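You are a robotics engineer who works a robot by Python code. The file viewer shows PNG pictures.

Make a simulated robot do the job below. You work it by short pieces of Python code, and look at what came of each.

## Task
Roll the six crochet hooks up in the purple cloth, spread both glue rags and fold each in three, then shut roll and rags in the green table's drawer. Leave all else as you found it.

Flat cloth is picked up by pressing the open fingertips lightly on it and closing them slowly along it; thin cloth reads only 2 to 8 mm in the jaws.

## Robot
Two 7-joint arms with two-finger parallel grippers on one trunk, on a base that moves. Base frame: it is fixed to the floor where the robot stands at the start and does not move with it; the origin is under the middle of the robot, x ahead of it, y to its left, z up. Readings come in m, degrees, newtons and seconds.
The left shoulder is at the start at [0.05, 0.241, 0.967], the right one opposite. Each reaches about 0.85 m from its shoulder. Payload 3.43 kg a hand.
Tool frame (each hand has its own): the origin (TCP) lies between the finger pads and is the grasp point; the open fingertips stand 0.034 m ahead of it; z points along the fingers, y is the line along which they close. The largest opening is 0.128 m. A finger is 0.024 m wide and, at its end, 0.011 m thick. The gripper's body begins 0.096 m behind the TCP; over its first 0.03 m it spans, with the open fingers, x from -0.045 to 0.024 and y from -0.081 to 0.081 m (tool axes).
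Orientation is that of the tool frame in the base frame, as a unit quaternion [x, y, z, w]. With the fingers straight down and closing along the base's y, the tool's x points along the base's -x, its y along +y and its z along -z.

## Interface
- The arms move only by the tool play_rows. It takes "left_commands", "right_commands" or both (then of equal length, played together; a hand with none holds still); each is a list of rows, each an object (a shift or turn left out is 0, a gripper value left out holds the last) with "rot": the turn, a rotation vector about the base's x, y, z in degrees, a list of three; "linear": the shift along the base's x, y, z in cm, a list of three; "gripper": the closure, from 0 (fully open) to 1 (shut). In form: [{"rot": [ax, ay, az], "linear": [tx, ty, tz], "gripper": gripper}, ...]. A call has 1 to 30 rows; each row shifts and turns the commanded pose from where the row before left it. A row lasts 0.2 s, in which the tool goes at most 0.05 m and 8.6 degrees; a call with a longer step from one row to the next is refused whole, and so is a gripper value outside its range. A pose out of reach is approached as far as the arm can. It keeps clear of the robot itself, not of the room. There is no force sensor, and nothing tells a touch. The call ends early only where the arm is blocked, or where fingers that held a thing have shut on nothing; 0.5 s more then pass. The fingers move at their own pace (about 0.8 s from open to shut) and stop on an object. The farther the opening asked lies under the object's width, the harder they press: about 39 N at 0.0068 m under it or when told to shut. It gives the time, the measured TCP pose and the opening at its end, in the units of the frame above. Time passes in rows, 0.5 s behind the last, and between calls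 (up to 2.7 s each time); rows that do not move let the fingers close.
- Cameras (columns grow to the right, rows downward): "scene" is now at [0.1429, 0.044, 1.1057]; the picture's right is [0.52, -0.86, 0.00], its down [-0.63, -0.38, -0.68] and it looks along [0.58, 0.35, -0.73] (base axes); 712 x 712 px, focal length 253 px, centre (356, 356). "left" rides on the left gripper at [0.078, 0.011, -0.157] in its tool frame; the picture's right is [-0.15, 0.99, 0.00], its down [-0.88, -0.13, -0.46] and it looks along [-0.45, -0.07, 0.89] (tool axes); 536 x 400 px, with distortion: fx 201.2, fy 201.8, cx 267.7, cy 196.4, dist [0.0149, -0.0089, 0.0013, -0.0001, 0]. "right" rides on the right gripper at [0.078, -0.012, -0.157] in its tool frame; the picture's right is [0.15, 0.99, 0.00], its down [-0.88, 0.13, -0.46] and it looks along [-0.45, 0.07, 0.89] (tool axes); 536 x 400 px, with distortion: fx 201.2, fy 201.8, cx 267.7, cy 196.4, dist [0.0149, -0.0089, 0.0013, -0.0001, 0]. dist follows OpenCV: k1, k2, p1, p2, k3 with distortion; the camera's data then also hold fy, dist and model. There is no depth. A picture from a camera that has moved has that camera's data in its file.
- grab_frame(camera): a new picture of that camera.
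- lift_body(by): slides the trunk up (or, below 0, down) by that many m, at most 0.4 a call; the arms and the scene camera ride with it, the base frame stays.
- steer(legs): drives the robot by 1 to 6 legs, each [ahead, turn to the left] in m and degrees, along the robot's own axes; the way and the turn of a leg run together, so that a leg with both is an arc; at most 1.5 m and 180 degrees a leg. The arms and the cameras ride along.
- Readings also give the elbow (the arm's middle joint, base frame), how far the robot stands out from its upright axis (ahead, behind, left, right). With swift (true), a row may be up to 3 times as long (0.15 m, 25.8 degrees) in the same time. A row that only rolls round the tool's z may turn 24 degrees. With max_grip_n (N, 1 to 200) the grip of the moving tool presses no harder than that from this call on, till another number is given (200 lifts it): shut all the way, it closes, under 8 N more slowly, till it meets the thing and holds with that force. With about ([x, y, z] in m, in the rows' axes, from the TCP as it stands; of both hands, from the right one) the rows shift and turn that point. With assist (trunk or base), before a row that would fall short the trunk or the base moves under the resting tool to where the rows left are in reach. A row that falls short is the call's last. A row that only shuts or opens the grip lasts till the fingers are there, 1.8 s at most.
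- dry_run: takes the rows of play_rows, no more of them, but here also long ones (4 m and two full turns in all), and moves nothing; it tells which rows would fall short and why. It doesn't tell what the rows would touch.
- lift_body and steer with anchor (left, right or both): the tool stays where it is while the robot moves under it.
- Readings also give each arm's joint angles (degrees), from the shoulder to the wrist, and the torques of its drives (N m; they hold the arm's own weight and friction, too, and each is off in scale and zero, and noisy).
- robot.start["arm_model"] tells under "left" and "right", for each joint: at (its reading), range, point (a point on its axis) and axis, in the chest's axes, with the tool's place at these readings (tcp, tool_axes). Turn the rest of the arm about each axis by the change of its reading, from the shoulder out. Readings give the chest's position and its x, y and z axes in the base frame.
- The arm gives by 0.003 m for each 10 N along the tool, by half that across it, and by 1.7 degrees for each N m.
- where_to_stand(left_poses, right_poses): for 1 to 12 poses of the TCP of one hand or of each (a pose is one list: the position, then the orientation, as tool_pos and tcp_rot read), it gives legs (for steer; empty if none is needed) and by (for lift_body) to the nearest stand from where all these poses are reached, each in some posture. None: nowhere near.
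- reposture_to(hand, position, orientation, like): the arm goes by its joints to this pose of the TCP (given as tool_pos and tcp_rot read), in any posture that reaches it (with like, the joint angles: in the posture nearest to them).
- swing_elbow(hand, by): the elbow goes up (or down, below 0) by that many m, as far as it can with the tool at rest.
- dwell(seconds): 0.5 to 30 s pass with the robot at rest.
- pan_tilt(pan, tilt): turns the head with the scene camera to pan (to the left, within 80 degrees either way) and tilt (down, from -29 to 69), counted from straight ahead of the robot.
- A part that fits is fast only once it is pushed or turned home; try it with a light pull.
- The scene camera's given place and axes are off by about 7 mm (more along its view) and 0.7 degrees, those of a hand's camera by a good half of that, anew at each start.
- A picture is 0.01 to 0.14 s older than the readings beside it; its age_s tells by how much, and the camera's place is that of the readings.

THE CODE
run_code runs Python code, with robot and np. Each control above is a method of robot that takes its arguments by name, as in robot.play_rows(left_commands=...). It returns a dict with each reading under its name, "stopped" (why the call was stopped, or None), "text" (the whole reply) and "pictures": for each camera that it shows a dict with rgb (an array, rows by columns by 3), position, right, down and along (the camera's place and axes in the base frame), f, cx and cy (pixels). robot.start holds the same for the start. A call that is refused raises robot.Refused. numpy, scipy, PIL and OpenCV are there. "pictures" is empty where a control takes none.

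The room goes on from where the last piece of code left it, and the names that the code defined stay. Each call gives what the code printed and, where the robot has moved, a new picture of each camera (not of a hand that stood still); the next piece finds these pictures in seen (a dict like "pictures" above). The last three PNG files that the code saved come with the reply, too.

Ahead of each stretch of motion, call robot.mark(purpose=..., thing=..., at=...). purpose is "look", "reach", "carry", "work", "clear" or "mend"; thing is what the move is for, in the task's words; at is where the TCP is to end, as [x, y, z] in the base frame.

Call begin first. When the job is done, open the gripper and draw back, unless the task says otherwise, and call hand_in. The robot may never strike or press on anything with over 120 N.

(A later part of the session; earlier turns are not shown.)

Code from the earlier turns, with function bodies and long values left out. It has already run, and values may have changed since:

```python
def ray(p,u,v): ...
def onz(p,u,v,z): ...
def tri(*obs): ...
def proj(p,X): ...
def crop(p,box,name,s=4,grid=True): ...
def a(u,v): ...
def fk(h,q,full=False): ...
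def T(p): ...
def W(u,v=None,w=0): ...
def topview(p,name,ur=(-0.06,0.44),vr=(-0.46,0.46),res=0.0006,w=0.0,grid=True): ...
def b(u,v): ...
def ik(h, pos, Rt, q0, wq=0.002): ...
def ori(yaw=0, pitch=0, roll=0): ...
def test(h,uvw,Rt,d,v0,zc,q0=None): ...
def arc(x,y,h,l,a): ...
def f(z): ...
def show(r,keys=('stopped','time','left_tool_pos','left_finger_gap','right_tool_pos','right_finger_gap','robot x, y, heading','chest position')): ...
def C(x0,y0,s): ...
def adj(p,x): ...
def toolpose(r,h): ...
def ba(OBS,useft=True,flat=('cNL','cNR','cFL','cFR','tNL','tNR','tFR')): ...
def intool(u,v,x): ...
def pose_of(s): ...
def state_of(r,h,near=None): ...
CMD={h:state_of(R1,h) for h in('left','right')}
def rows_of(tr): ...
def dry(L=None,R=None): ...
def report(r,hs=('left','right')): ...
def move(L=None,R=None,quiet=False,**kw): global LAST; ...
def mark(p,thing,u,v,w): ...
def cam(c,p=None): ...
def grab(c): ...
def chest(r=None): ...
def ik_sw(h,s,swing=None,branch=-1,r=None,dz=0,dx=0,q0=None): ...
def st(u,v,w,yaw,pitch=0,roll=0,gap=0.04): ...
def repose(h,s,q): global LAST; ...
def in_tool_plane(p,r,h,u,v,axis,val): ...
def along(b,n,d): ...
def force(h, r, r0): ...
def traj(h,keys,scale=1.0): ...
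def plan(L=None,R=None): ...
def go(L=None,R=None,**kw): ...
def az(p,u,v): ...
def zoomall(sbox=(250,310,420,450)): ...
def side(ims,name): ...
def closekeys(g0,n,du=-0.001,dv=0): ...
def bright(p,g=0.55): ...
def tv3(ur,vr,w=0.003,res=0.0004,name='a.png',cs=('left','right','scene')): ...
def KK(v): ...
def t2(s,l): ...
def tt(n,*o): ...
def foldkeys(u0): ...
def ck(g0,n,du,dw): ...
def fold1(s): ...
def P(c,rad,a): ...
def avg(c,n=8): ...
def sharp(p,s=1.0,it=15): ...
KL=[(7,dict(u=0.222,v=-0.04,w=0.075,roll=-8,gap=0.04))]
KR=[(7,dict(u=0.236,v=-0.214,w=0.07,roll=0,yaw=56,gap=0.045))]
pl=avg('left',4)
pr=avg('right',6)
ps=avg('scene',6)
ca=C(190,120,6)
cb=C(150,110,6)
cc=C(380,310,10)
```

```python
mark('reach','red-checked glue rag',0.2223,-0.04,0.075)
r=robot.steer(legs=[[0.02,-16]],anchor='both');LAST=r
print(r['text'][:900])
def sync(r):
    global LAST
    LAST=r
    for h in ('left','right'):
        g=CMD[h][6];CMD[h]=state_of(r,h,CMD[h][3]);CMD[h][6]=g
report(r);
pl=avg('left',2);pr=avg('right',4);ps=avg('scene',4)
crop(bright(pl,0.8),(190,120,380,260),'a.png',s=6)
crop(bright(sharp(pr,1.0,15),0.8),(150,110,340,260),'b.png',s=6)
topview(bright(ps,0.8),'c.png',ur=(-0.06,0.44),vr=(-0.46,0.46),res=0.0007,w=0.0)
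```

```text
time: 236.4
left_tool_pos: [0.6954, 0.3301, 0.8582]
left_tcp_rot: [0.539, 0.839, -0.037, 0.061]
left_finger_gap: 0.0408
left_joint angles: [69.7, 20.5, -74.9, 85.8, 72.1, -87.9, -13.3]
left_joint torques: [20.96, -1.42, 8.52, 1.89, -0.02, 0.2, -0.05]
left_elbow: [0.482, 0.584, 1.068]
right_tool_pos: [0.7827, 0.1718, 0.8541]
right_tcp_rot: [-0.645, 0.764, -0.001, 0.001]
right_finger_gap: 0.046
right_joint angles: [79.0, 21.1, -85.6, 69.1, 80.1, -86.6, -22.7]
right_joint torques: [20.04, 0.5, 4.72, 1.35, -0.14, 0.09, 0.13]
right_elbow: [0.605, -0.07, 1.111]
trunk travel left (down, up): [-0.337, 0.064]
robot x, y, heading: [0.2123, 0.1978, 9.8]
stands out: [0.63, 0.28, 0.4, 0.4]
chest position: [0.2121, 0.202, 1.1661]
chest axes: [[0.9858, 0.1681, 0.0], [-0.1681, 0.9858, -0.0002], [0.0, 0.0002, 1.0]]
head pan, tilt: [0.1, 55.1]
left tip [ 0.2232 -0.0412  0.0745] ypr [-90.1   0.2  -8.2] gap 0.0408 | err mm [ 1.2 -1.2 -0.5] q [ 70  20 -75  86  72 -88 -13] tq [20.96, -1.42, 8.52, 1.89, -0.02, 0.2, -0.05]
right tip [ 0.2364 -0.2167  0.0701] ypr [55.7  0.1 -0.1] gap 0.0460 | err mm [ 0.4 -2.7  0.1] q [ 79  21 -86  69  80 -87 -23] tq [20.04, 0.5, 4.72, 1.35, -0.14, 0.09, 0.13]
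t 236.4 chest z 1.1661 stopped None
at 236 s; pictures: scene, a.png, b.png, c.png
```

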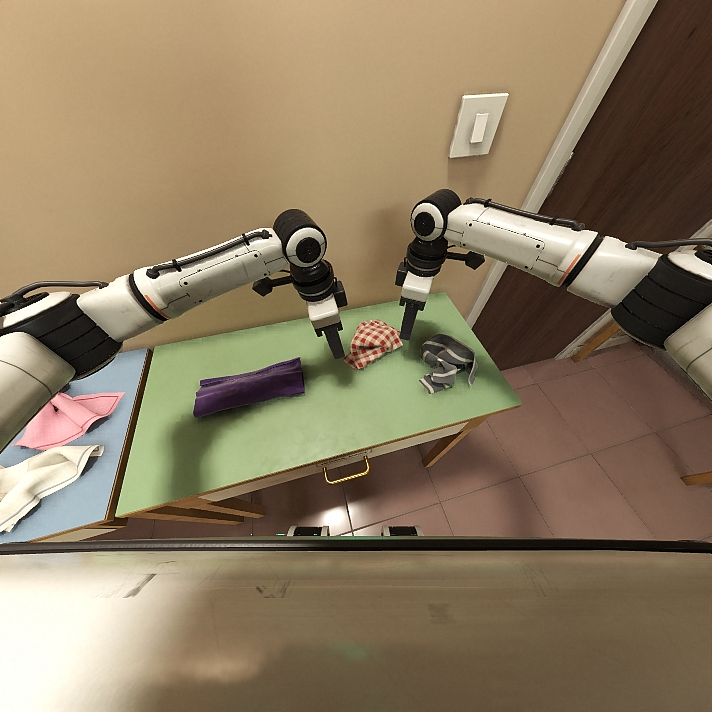

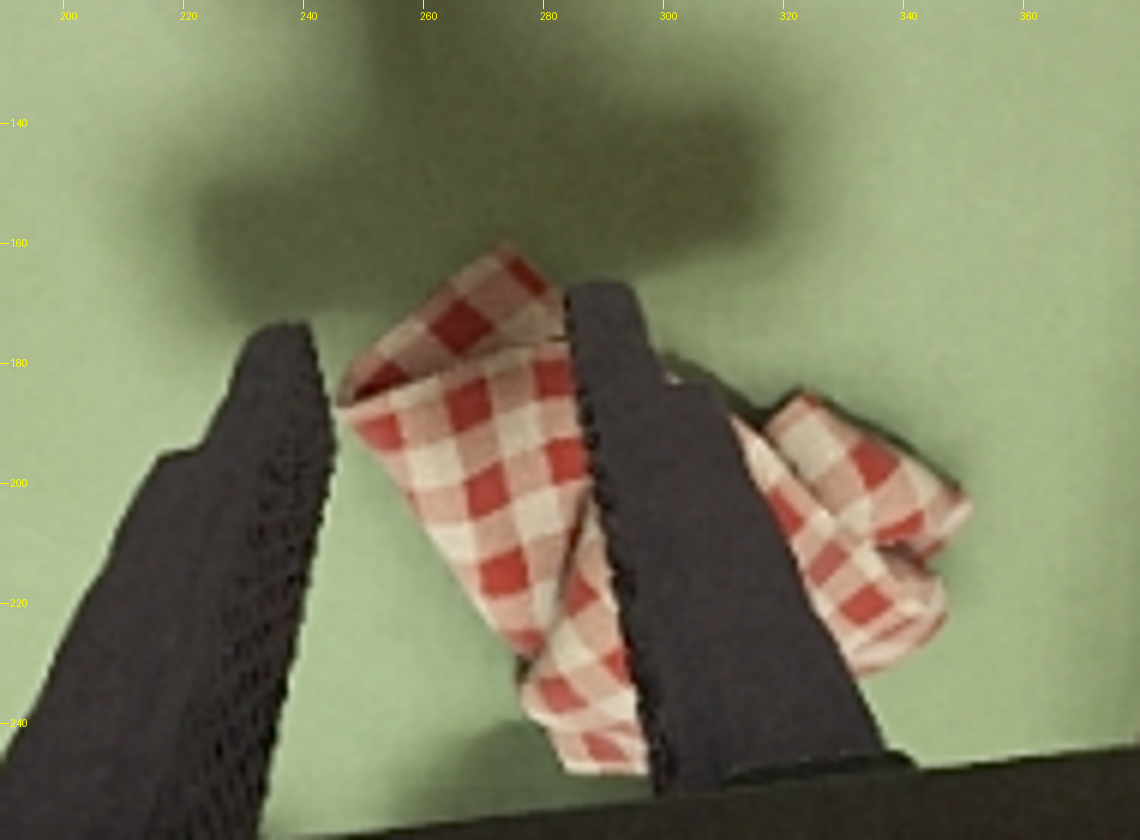

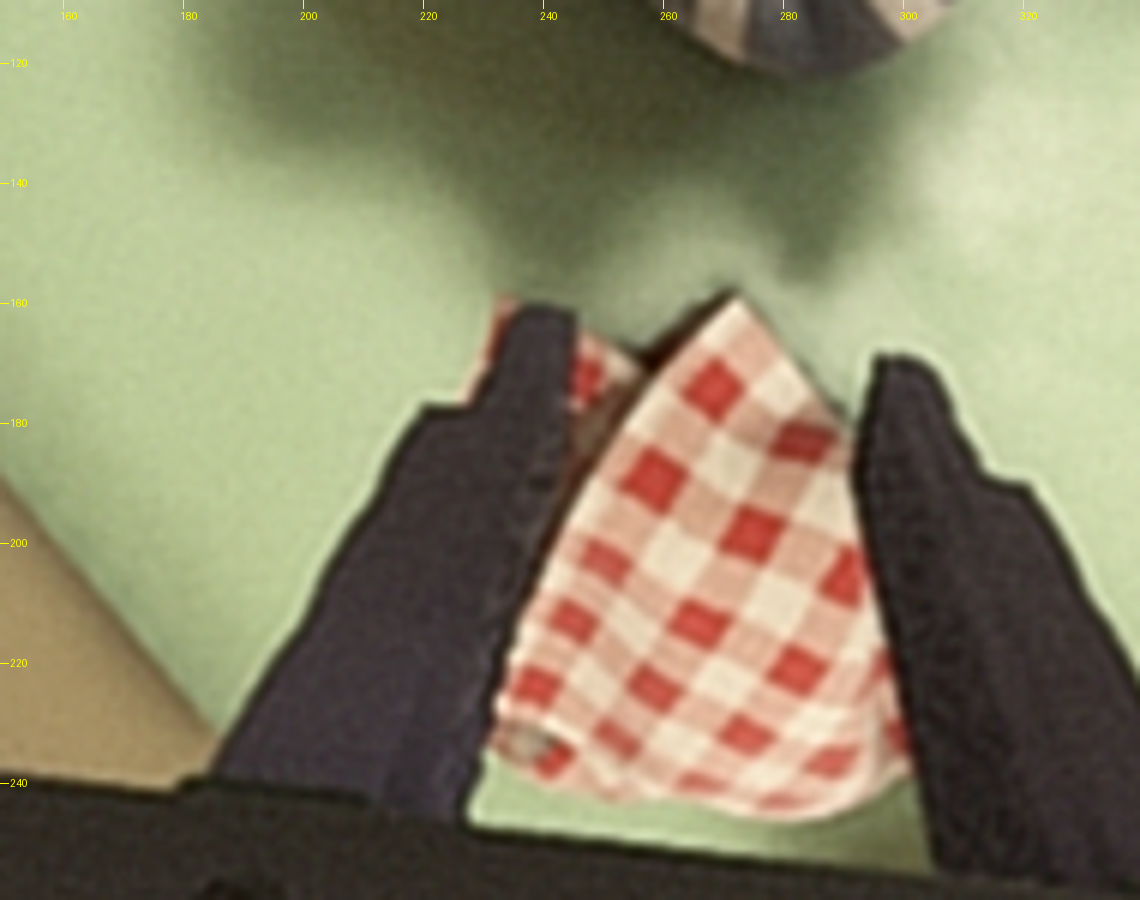

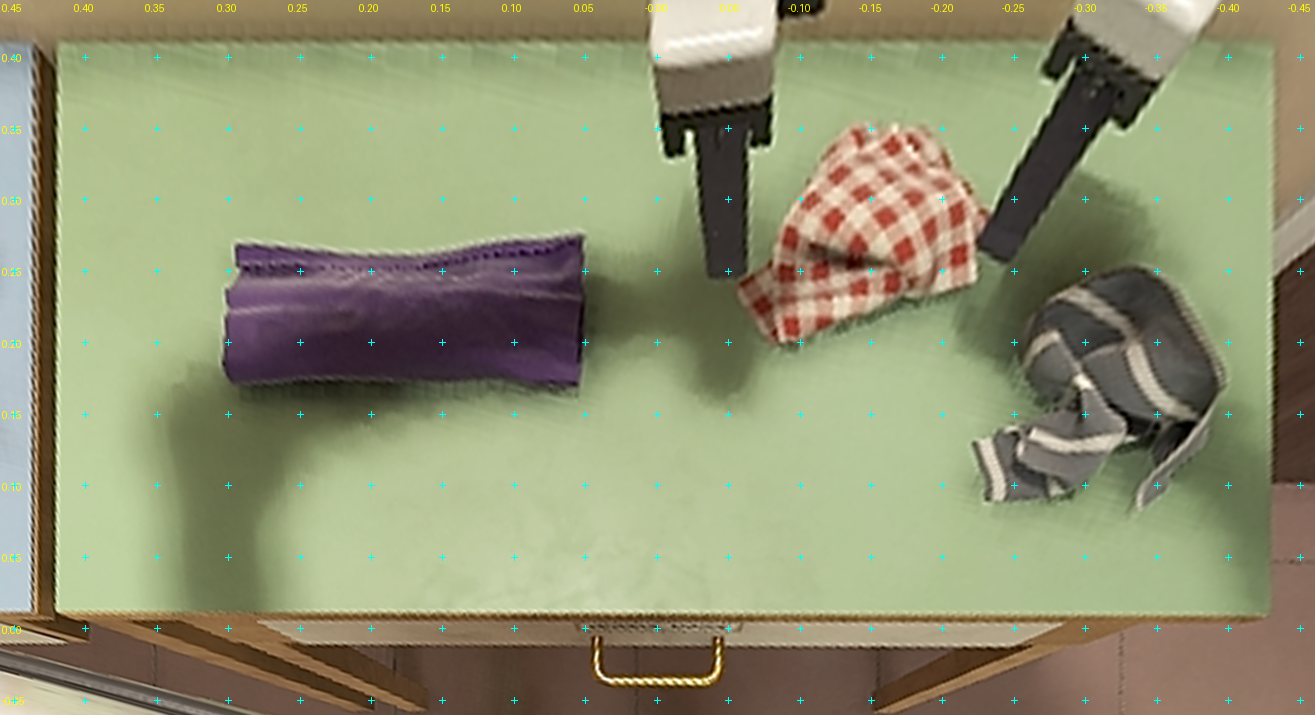

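```python
sync(LAST)
mark('reach','red-checked glue rag',0.2347,-0.0593,0.001)
r=go(L=[(3,dict(u=0.2345,v=-0.057,w=0.028,roll=-2,pitch=0,yaw=-102,gap=0.044)),(2,dict(u=0.2345,v=-0.0595,w=0.012,roll=0,yaw=-104))],
     R=[(3,dict(u=0.2365,v=-0.2105,w=0.038,yaw=51,roll=0,pitch=0,gap=0.04)),(2,dict(u=0.2372,v=-0.2095,w=0.022))],max_grip_n=15)
pl=avg('left',2);pr=avg('right',4)
crop(bright(pl,0.8),(190,120,380,260),'a.png',s=5)
crop(bright(sharp(pr,1.0,15),0.8),(170,110,360,260),'b.png',s=5)
```

```text
left tip [ 0.2345 -0.0595  0.012 ] ypr [-104.1    0.2   -0.1] gap 0.0439 | err mm [-0.  0.  0.] q [ 69   9 -82  68  69 -86 -31] tq [20.66, -1.47, 7.8, 2.36, -0.24, 0.05, -0.02]
right tip [ 0.237  -0.2095  0.0223] ypr [51.   0.1 -0.2] gap 0.0400 | err mm [-0.2 -0.   0.3] q [ 74  19 -87  66  77 -82 -19] tq [18.98, 0.65, 4.57, 1.73, -0.14, 0.12, 0.1]
t 237.8 chest z 1.1661 stopped None
at 238 s; pictures: scene, right, left, a.png, b.png
```

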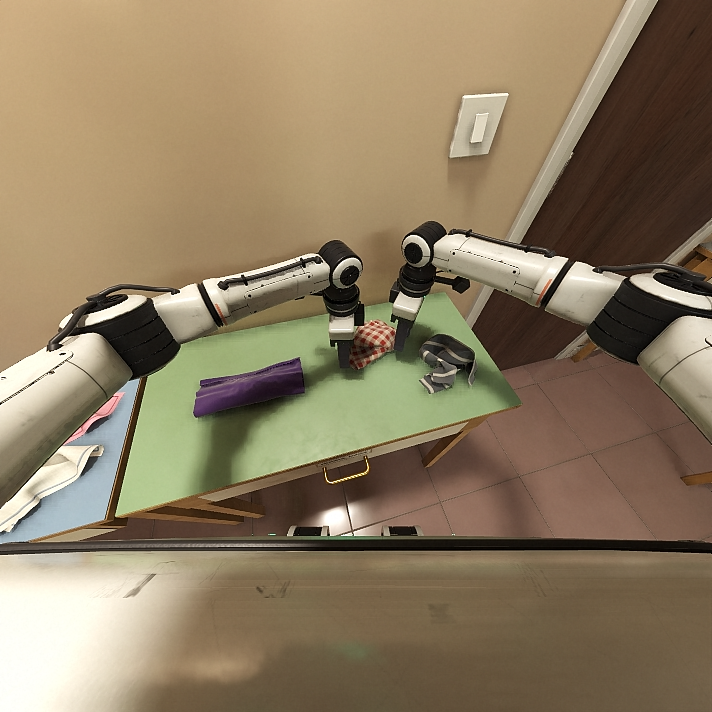

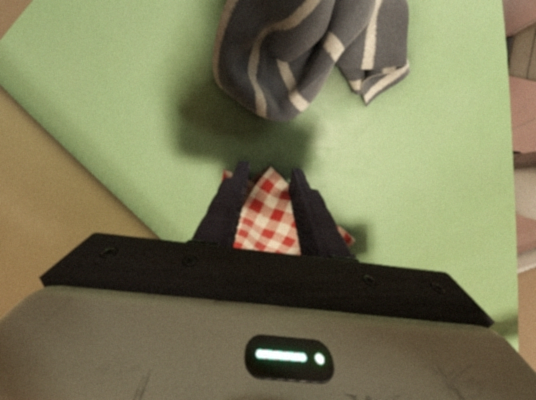

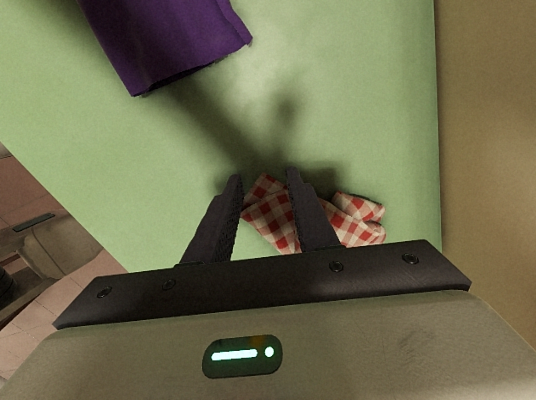

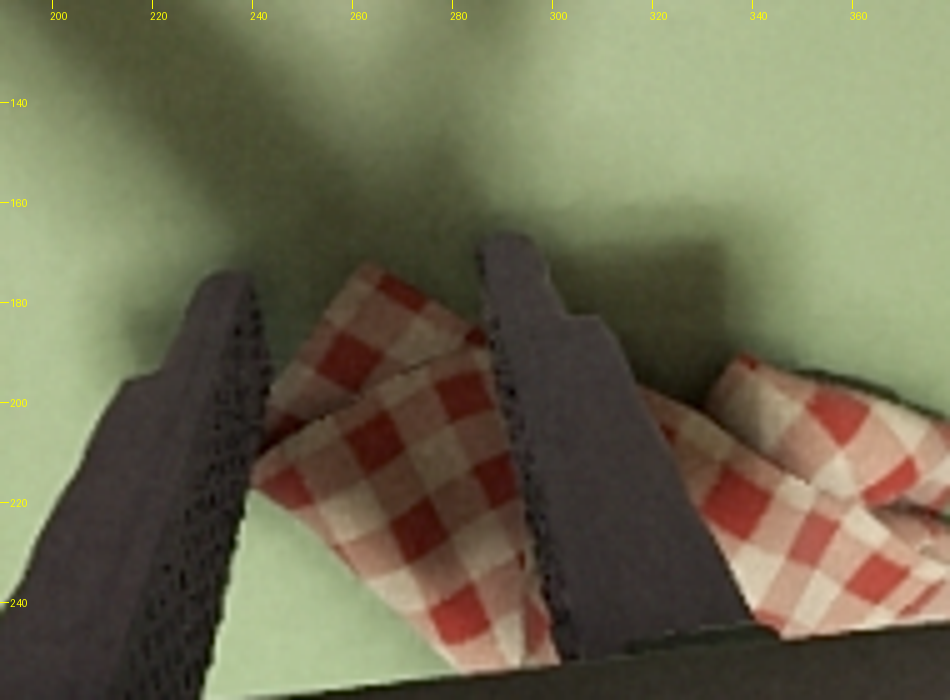

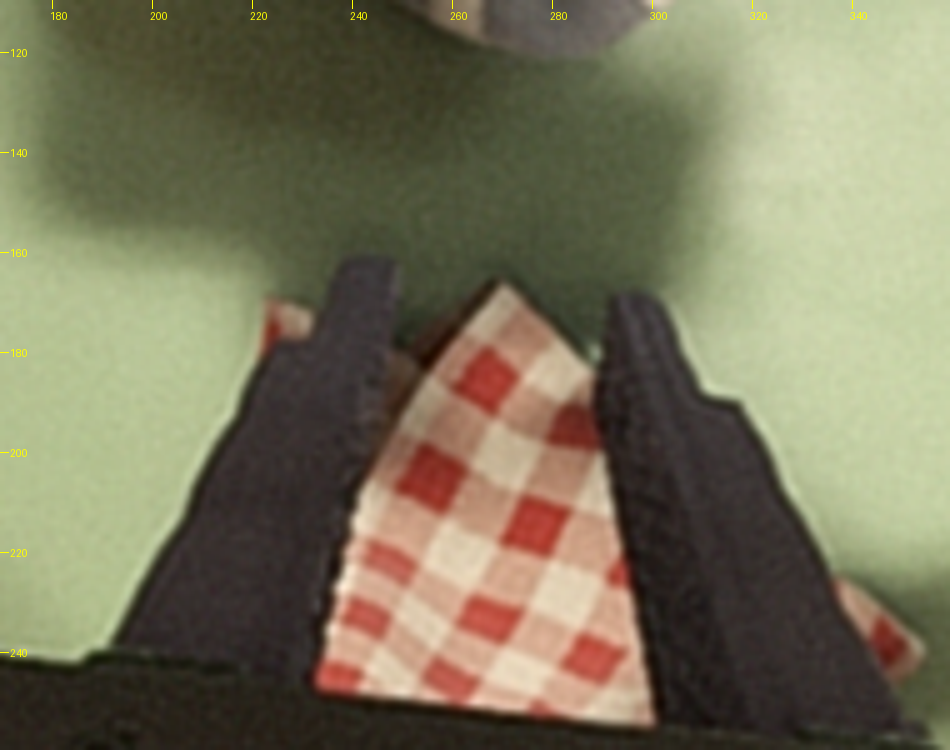

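```python
r=go(L=[(2,dict(w=0.0012))]+ck(0.044,6,0,0),R=[(2,dict(w=0.010))]+ck(0.04,6,0,0),max_grip_n=15)
pl=avg('left',2);pr=avg('right',4);ps=avg('scene',4)
crop(bright(pl,0.8),(190,120,380,260),'a.png',s=5)
crop(bright(sharp(pr,1.0,15),0.8),(170,110,360,260),'b.png',s=5)
crop(bright(ps,0.8),(320,300,430,390),'c.png',s=9)
```

```text
left tip [ 0.2346 -0.0599  0.0014] ypr [-104.     0.1   -0.2] gap 0.0018 | err mm [ 0.1 -0.4  0.2] q [ 68   8 -82  67  68 -85 -32] tq [21.34, -2.32, 7.63, 2.25, -0.14, -0.07, -0.06]
right tip [ 0.237  -0.21    0.0101] ypr [51.   0.  -0.1] gap 0.0026 | err mm [-0.2 -0.5  0.1] q [ 73  18 -87  64  76 -81 -20] tq [19.38, -0.04, 4.46, 1.54, -0.11, 0.09, 0.09]
t 243.1 chest z 1.1661 stopped None
at 243 s; pictures: scene, right, left, a.png, b.png, c.png
```

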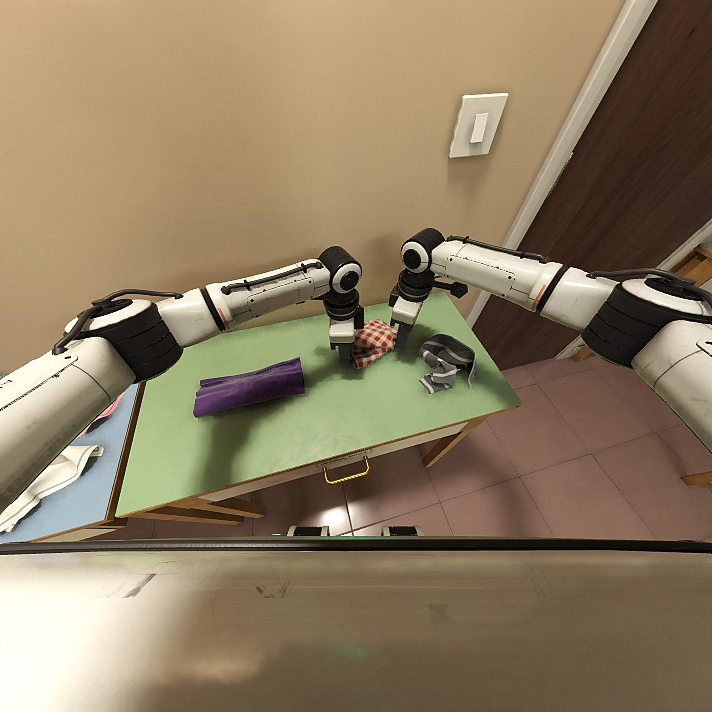

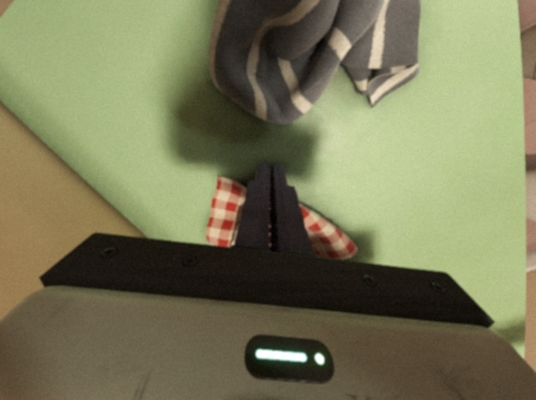

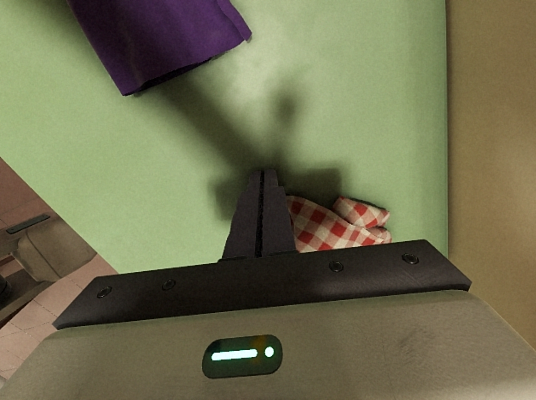

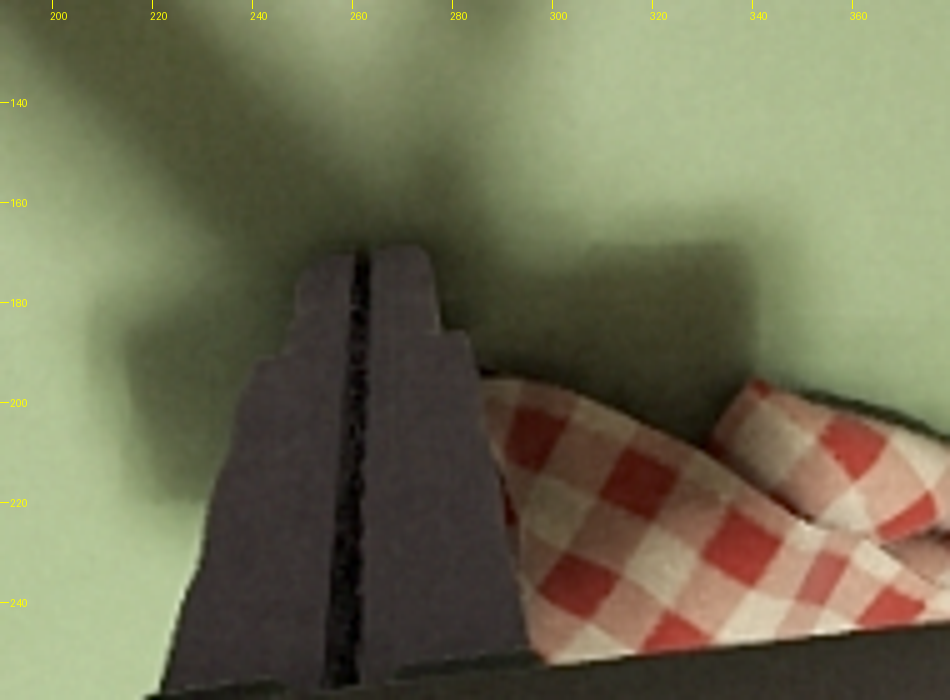

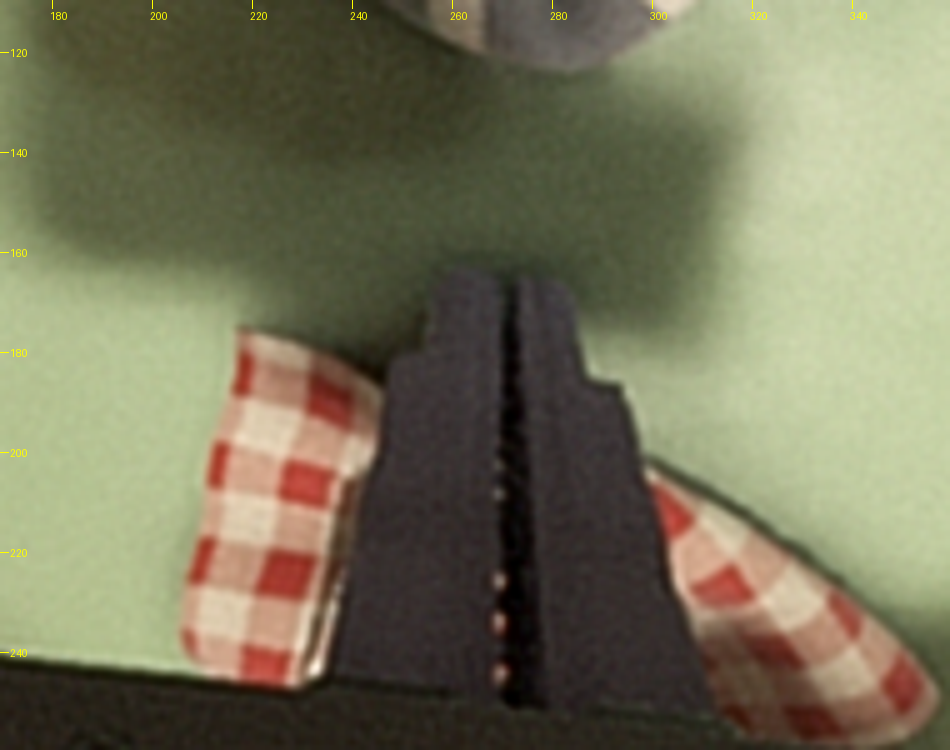

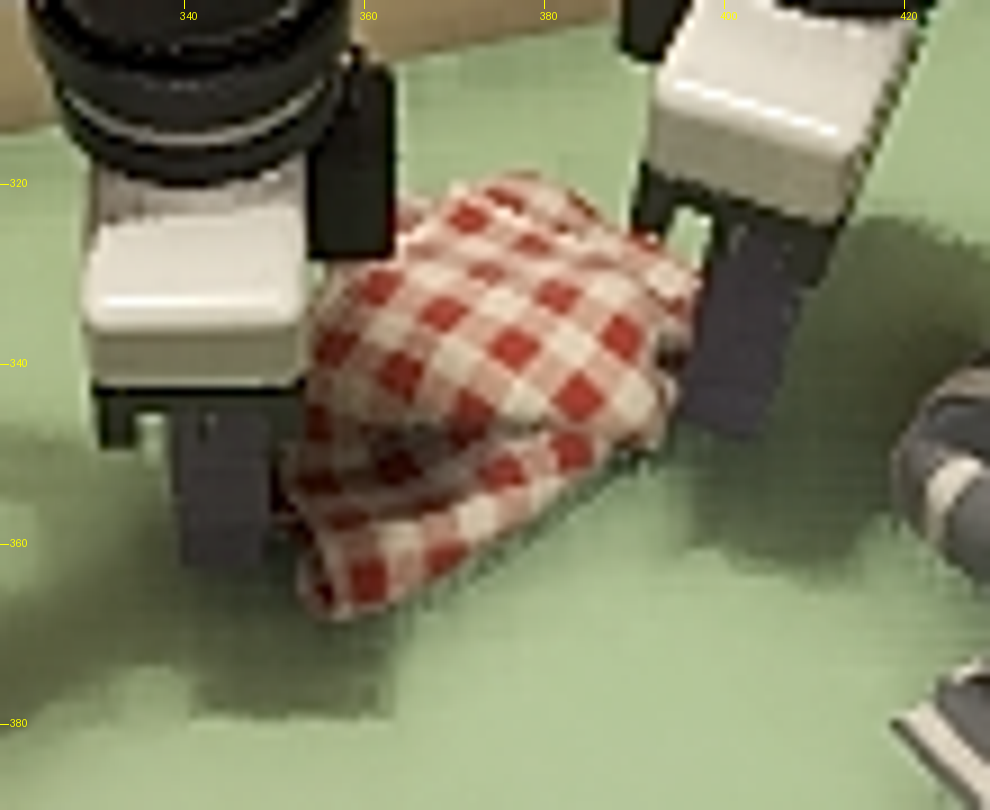

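```python
mark('work','red-checked glue rag',0.27,0.0,0.25)
KL=[(2,dict(w=0.012,v=-0.052)),(4,dict(w=0.11,v=-0.025,u=0.245,pitch=12,yaw=-95)),(5,dict(u=0.27,v=-0.005,w=0.25,pitch=30,yaw=-90))]
KR=[(2,dict(w=0.05)),(4,dict(w=0.15,v=-0.203,u=0.25,pitch=12,yaw=70)),(5,dict(u=0.27,v=-0.195,w=0.25,pitch=30,yaw=90))]
r0=LAST
r=go(L=KL,R=KR,max_grip_n=15)
ps=avg('scene',4)
crop(bright(ps,0.8),(250,170,470,400),'c.png',s=5)
```

```text
left tip [ 0.2702 -0.0047  0.2498] ypr [-90.2  29.6  -0.1] gap 0.0018 | err mm [ 0.2  0.3 -0.2] q [  91   23  -79  104   64 -103    0] tq [19.5, -0.95, 9.17, -1.05, -0.67, -0.11, -0.11]
right tip [ 0.2703 -0.1957  0.2504] ypr [89.8 29.9 -0.1] gap 0.0026 | err mm [ 0.3 -0.7  0.4] q [ 92  33 -81 100  70 -81 -38] tq [17.34, -0.41, 5.5, 0.02, -0.41, 0.34, 0.12]
t 245.8 chest z 1.1665 stopped None
at 247 s; pictures: scene, right, left, c.png
```

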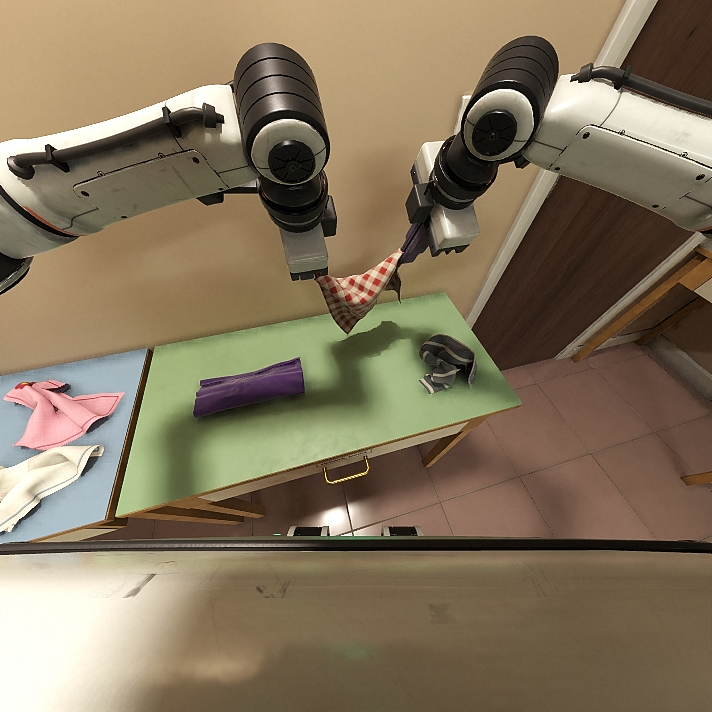

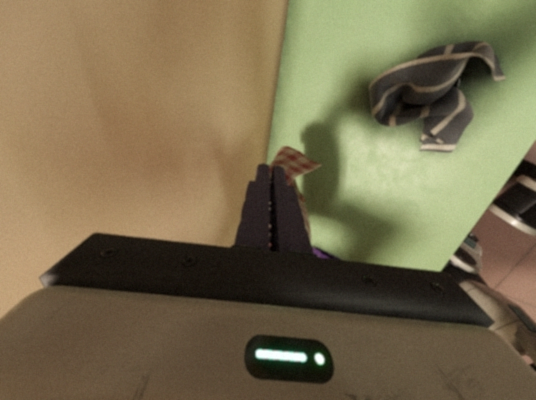

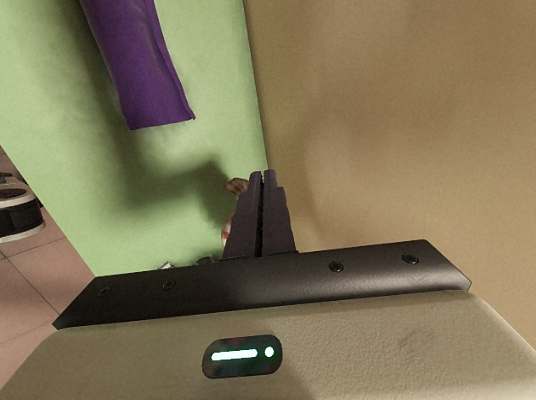

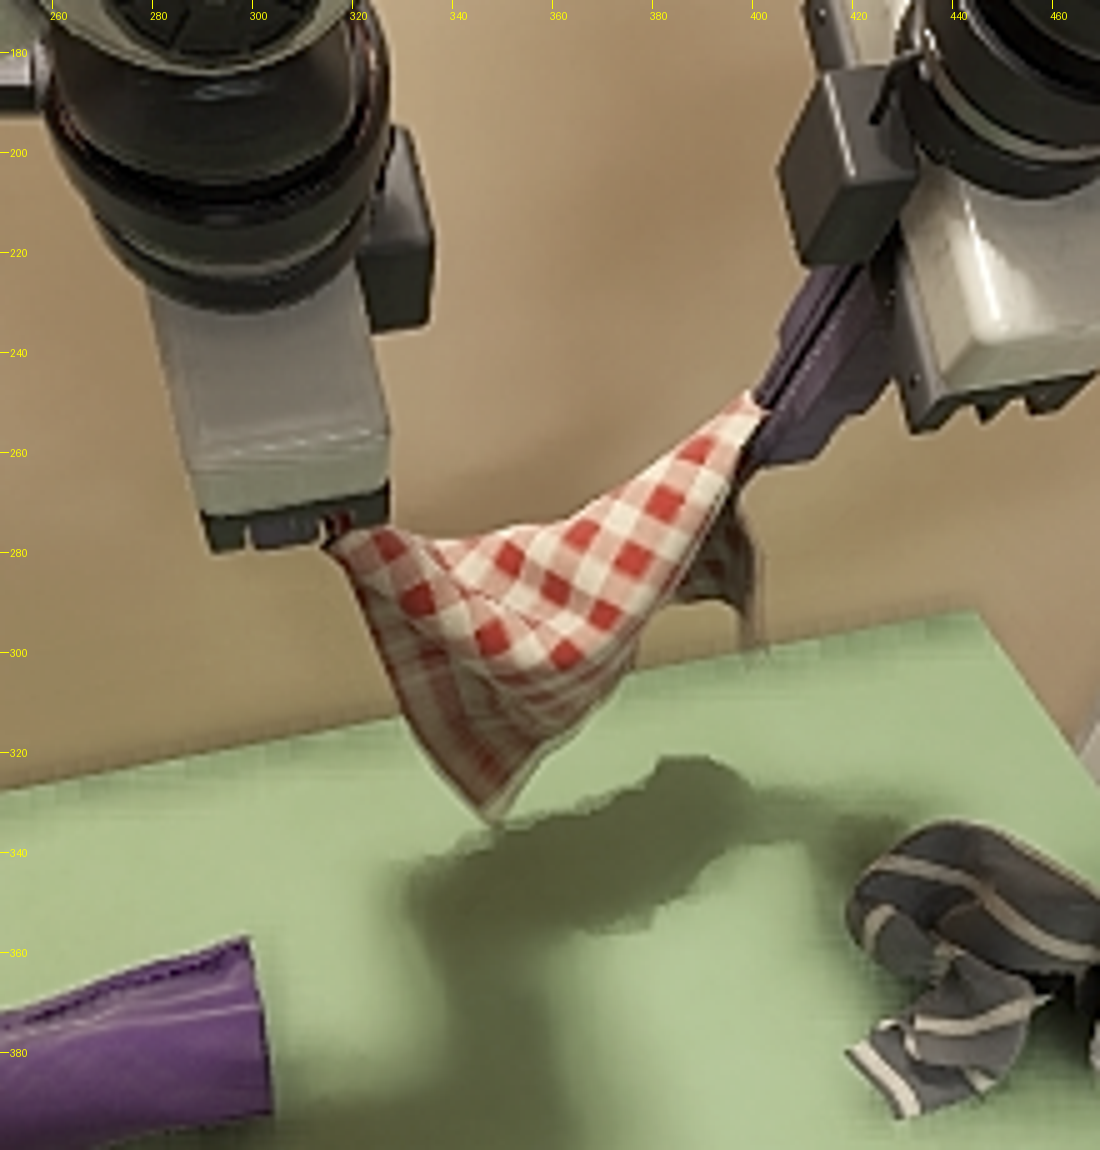

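```python
pl=avg('left',3);pr=avg('right',5);ps=avg('scene',6)
crop(bright(sharp(ps,0.6,8),0.7),(300,235,420,345),'c.png',s=9)
crop(bright(pl,0.7),(200,150,300,270),'a.png',s=8)
crop(bright(sharp(pr,1.0,15),0.7),(240,130,350,270),'b.png',s=7)
print(proj(ps,W(np.array([[0.27,-0.005,0.25],[0.27,-0.195,0.25]]))))
```

```text
[[306.86948898 273.91905412]
 [404.36037474 258.16828684]]
at 248 s; pictures: c.png, a.png, b.png
```

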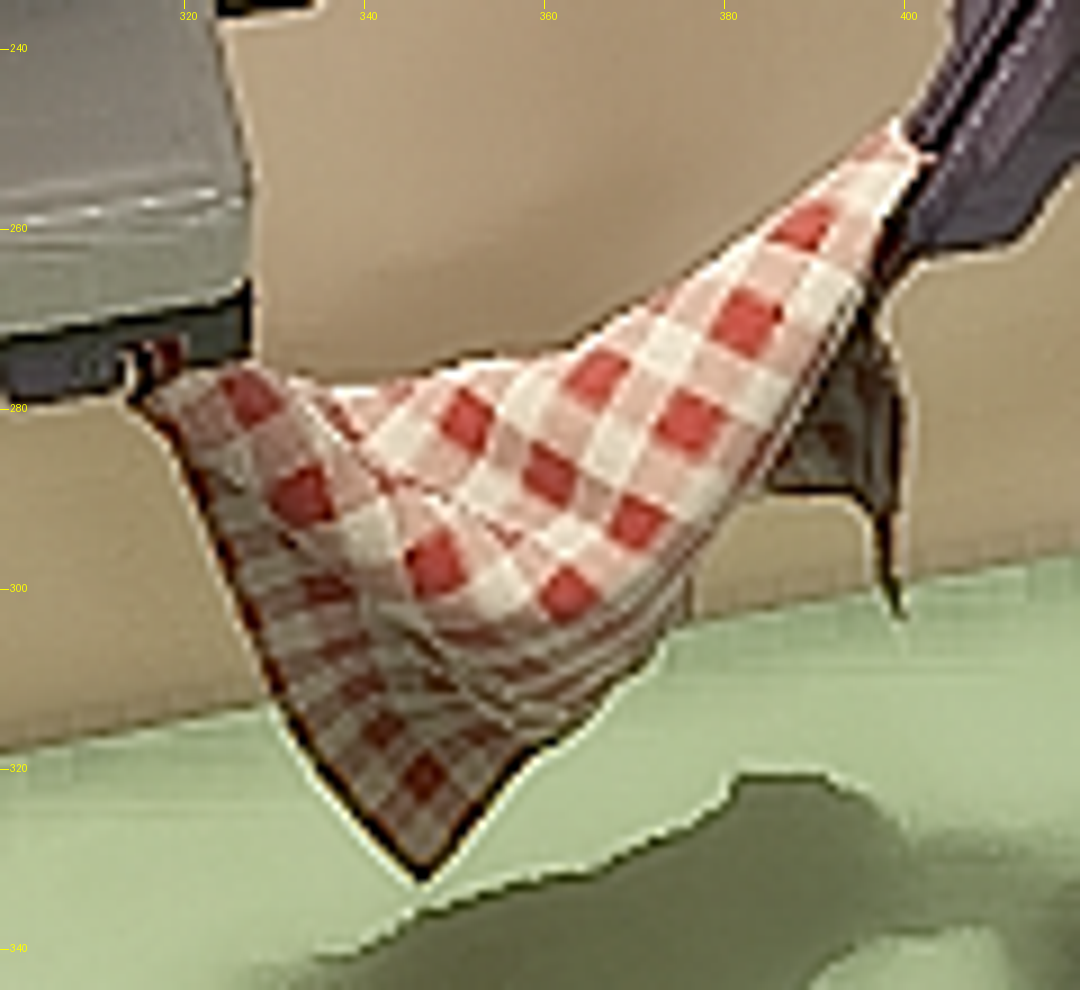

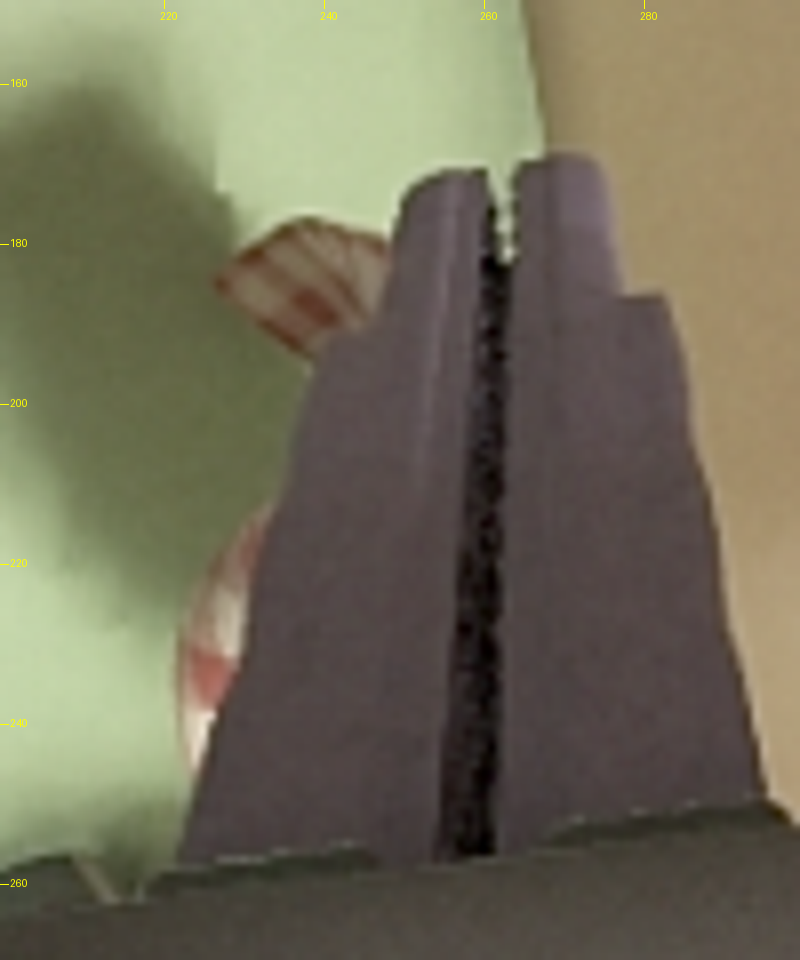

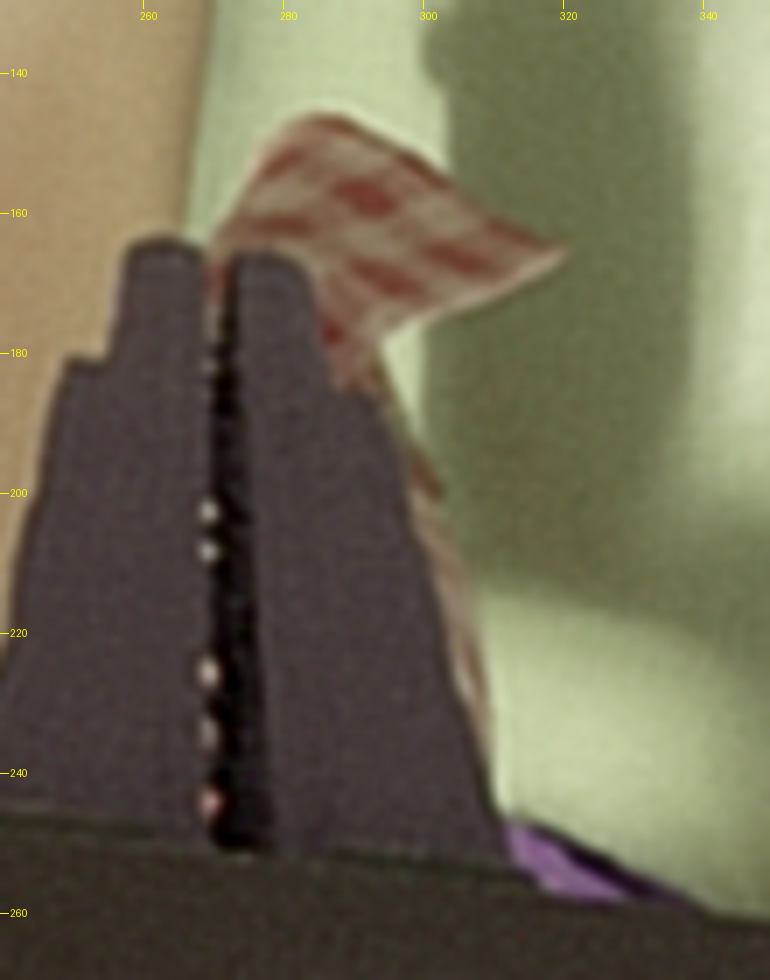

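```python
ca=C(200,150,8);cb=C(240,130,7);cc=C(300,235,9)
E1=tt('low-left',(pl,*ca(213,287)),(ps,*cc(423,885)))
E2=tt('low-right',(pr,*cb(572,252)),(ps,*cc(902,620)))
hl=np.array([0.27,-0.012,0.25]);hr=np.array([0.27,-0.19,0.25])
for e in (E1,E2): print(np.linalg.norm(e-hl).round(3),np.linalg.norm(e-hr).round(3))
print(np.linalg.norm(E1-E2))
```

```text
low-left [ 0.2826 -0.0778  0.0489] [0.0002, 0.0002]
low-right [ 0.243  -0.1914  0.1562] [0.0018, 0.0018]
0.212 0.231
0.204 0.098
0.1612340529213505
at 248 s; pictures: none, as the robot has not moved
```

```python
mark('work','red-checked glue rag',0.27,0.012,0.27)
r0=LAST
r=go(L=[(4,dict(v=0.012,w=0.27))],R=[(4,dict(v=-0.208,w=0.27))],max_grip_n=15)
print(force('left',r,r0),force('right',r,r0))
pl=avg('left',2);pr=avg('right',3);ps=avg('scene',4)
crop(bright(sharp(ps,0.5,5),0.7),(280,220,430,345),'c.png',s=8)
crop(bright(sharp(pr,1.0,15),0.7),(220,110,370,270),'b.png',s=5)
```

```text
left tip [0.27   0.0118 0.2701] ypr [-90.2  30.1  -0.2] gap 0.0018 | err mm [ 0.  -0.2  0.1] q [  96   26  -80  106   68 -102    0] tq [19.04, -0.76, 9.15, -1.54, -0.66, -0.21, -0.12]
right tip [ 0.2701 -0.2079  0.2704] ypr [89.8 29.8  0.1] gap 0.0026 | err mm [0.1 0.1 0.4] q [ 94  34 -79  98  73 -83 -41] tq [17.39, 0.08, 5.44, -0.11, -0.43, 0.35, 0.04]
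t 248.6 chest z 1.1661 stopped None
[-1.1  0.1  1. ] [ 0.2  0.7 -0.1]
at 250 s; pictures: scene, right, left, c.png, b.png
```

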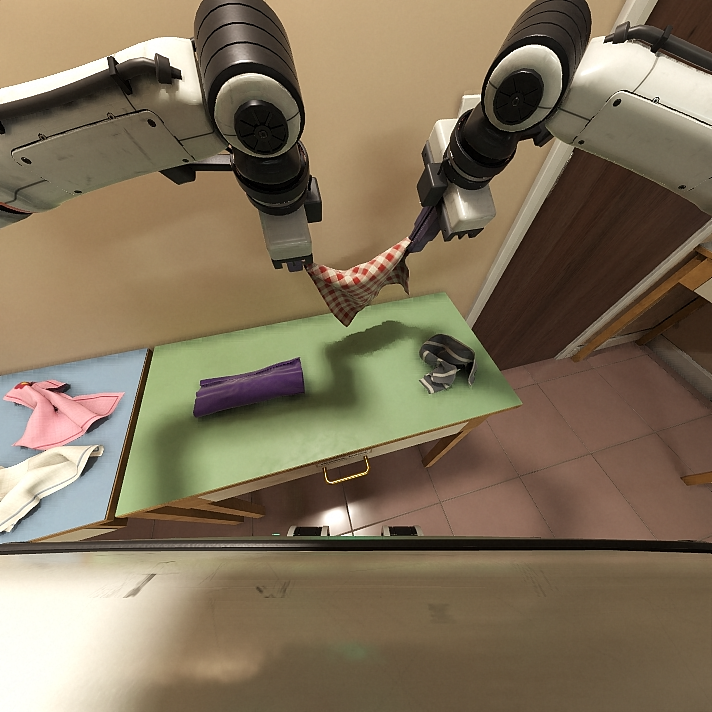

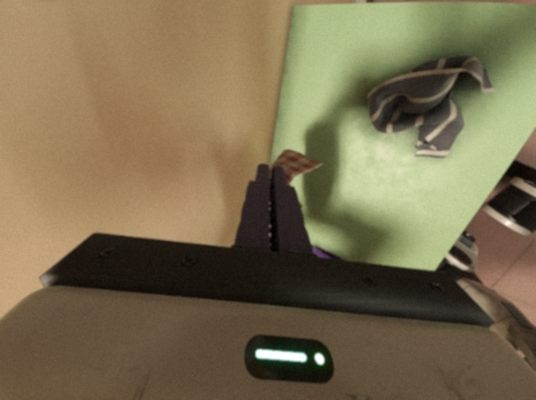

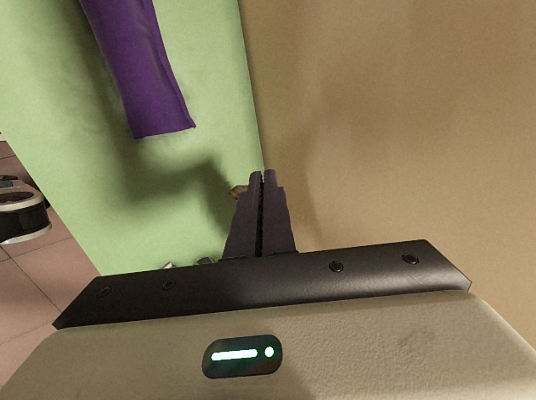

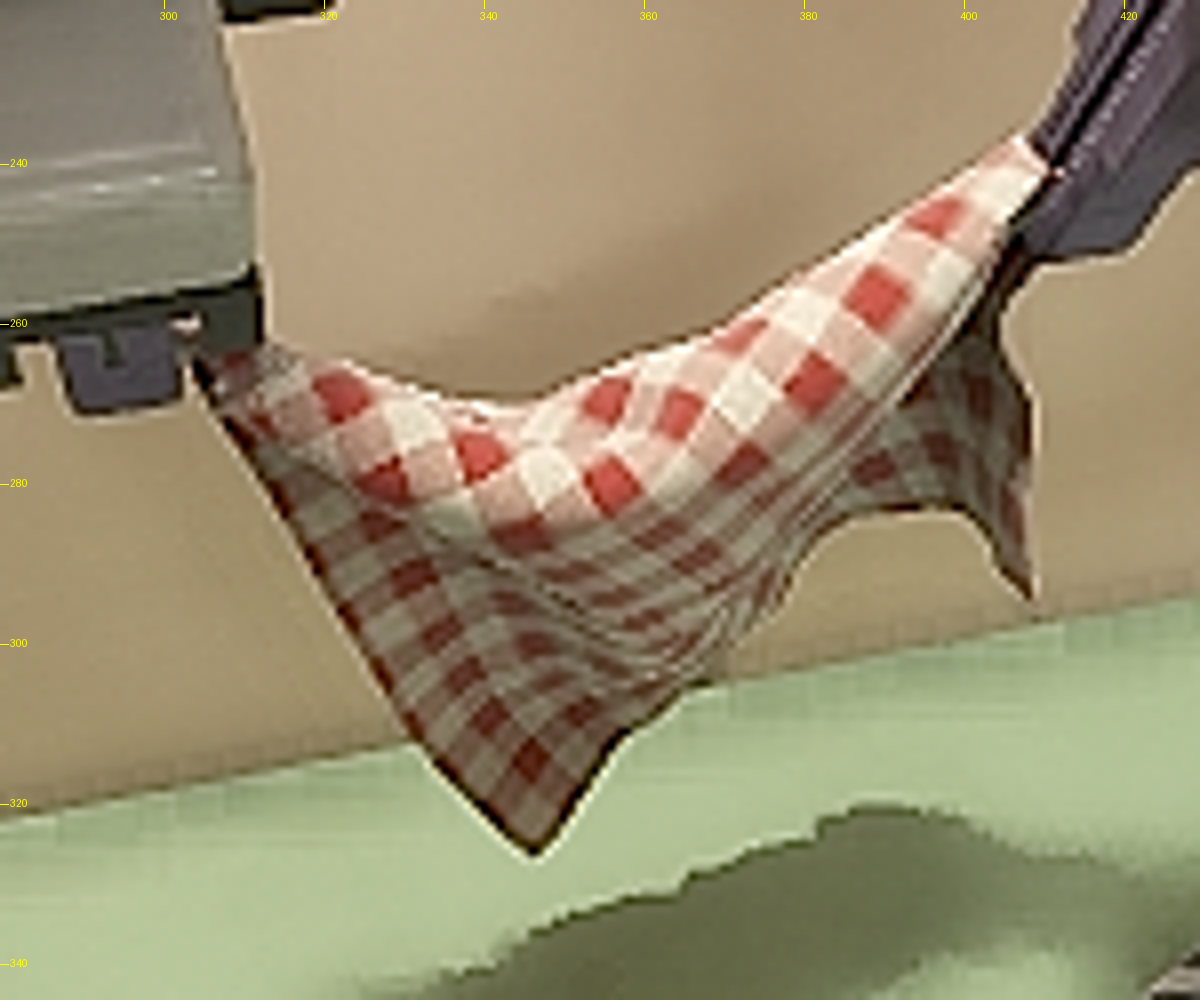

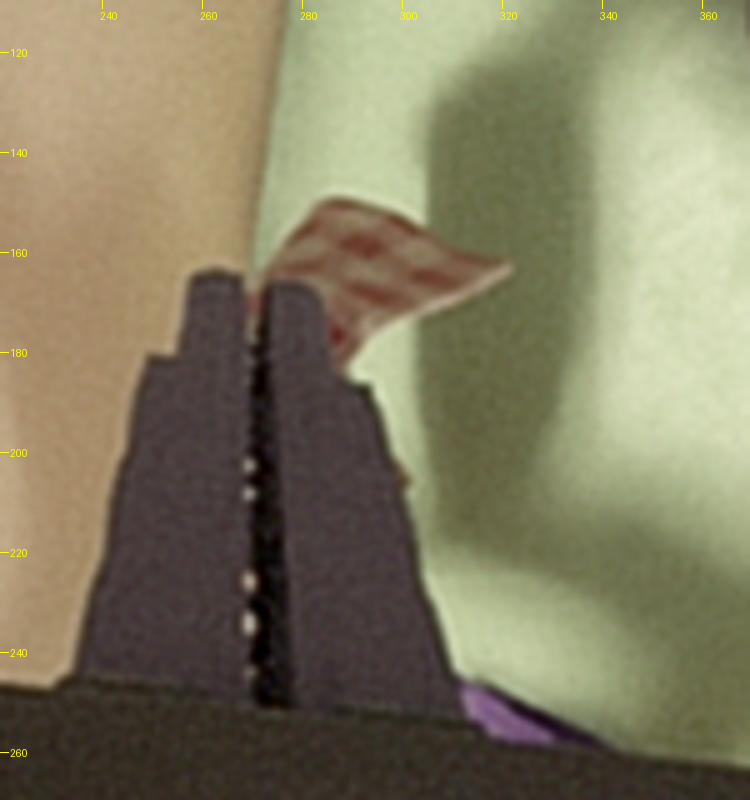

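```python
mark('work','red-checked glue rag',0.31,0.015,0.02)
def K(v): return [(5,dict(u=0.125,w=0.225,pitch=12,v=v)),(2,dict(u=0.135,w=0.185)),(4,dict(u=0.225,w=0.10,pitch=13)),(4,dict(u=0.31,w=0.022,pitch=15))]
r=go(L=K(0.015),R=K(-0.215),max_grip_n=15)
pl=avg('left',2);pr=avg('right',3);ps=avg('scene',4)
crop(bright(sharp(ps,0.5,5),0.8),(300,295,450,425),'c.png',s=8)
crop(bright(sharp(pr,1.0,15),0.8),(220,110,450,280),'b.png',s=5)
crop(bright(pl,0.8),(80,110,330,280),'a.png',s=5)
```

```text
left tip [0.3102 0.0146 0.0219] ypr [-89.8  14.6  -0. ] gap 0.0018 | err mm [ 0.2 -0.4 -0.1] q [ 77  22 -95  80  65 -74 -12] tq [21.95, -0.44, 8.37, 0.77, -0.5, 0.06, -0.04]
right tip [ 0.3103 -0.2147  0.022 ] ypr [89.8 14.7 -0. ] gap 0.0026 | err mm [0.3 0.3 0. ] q [ 74  18 -88  62  70 -68 -58] tq [20.38, 0.85, 4.41, 1.48, -0.31, 0.35, 0.12]
t 253.0 chest z 1.166 stopped None
at 253 s; pictures: scene, right, left, c.png, b.png, a.png
```

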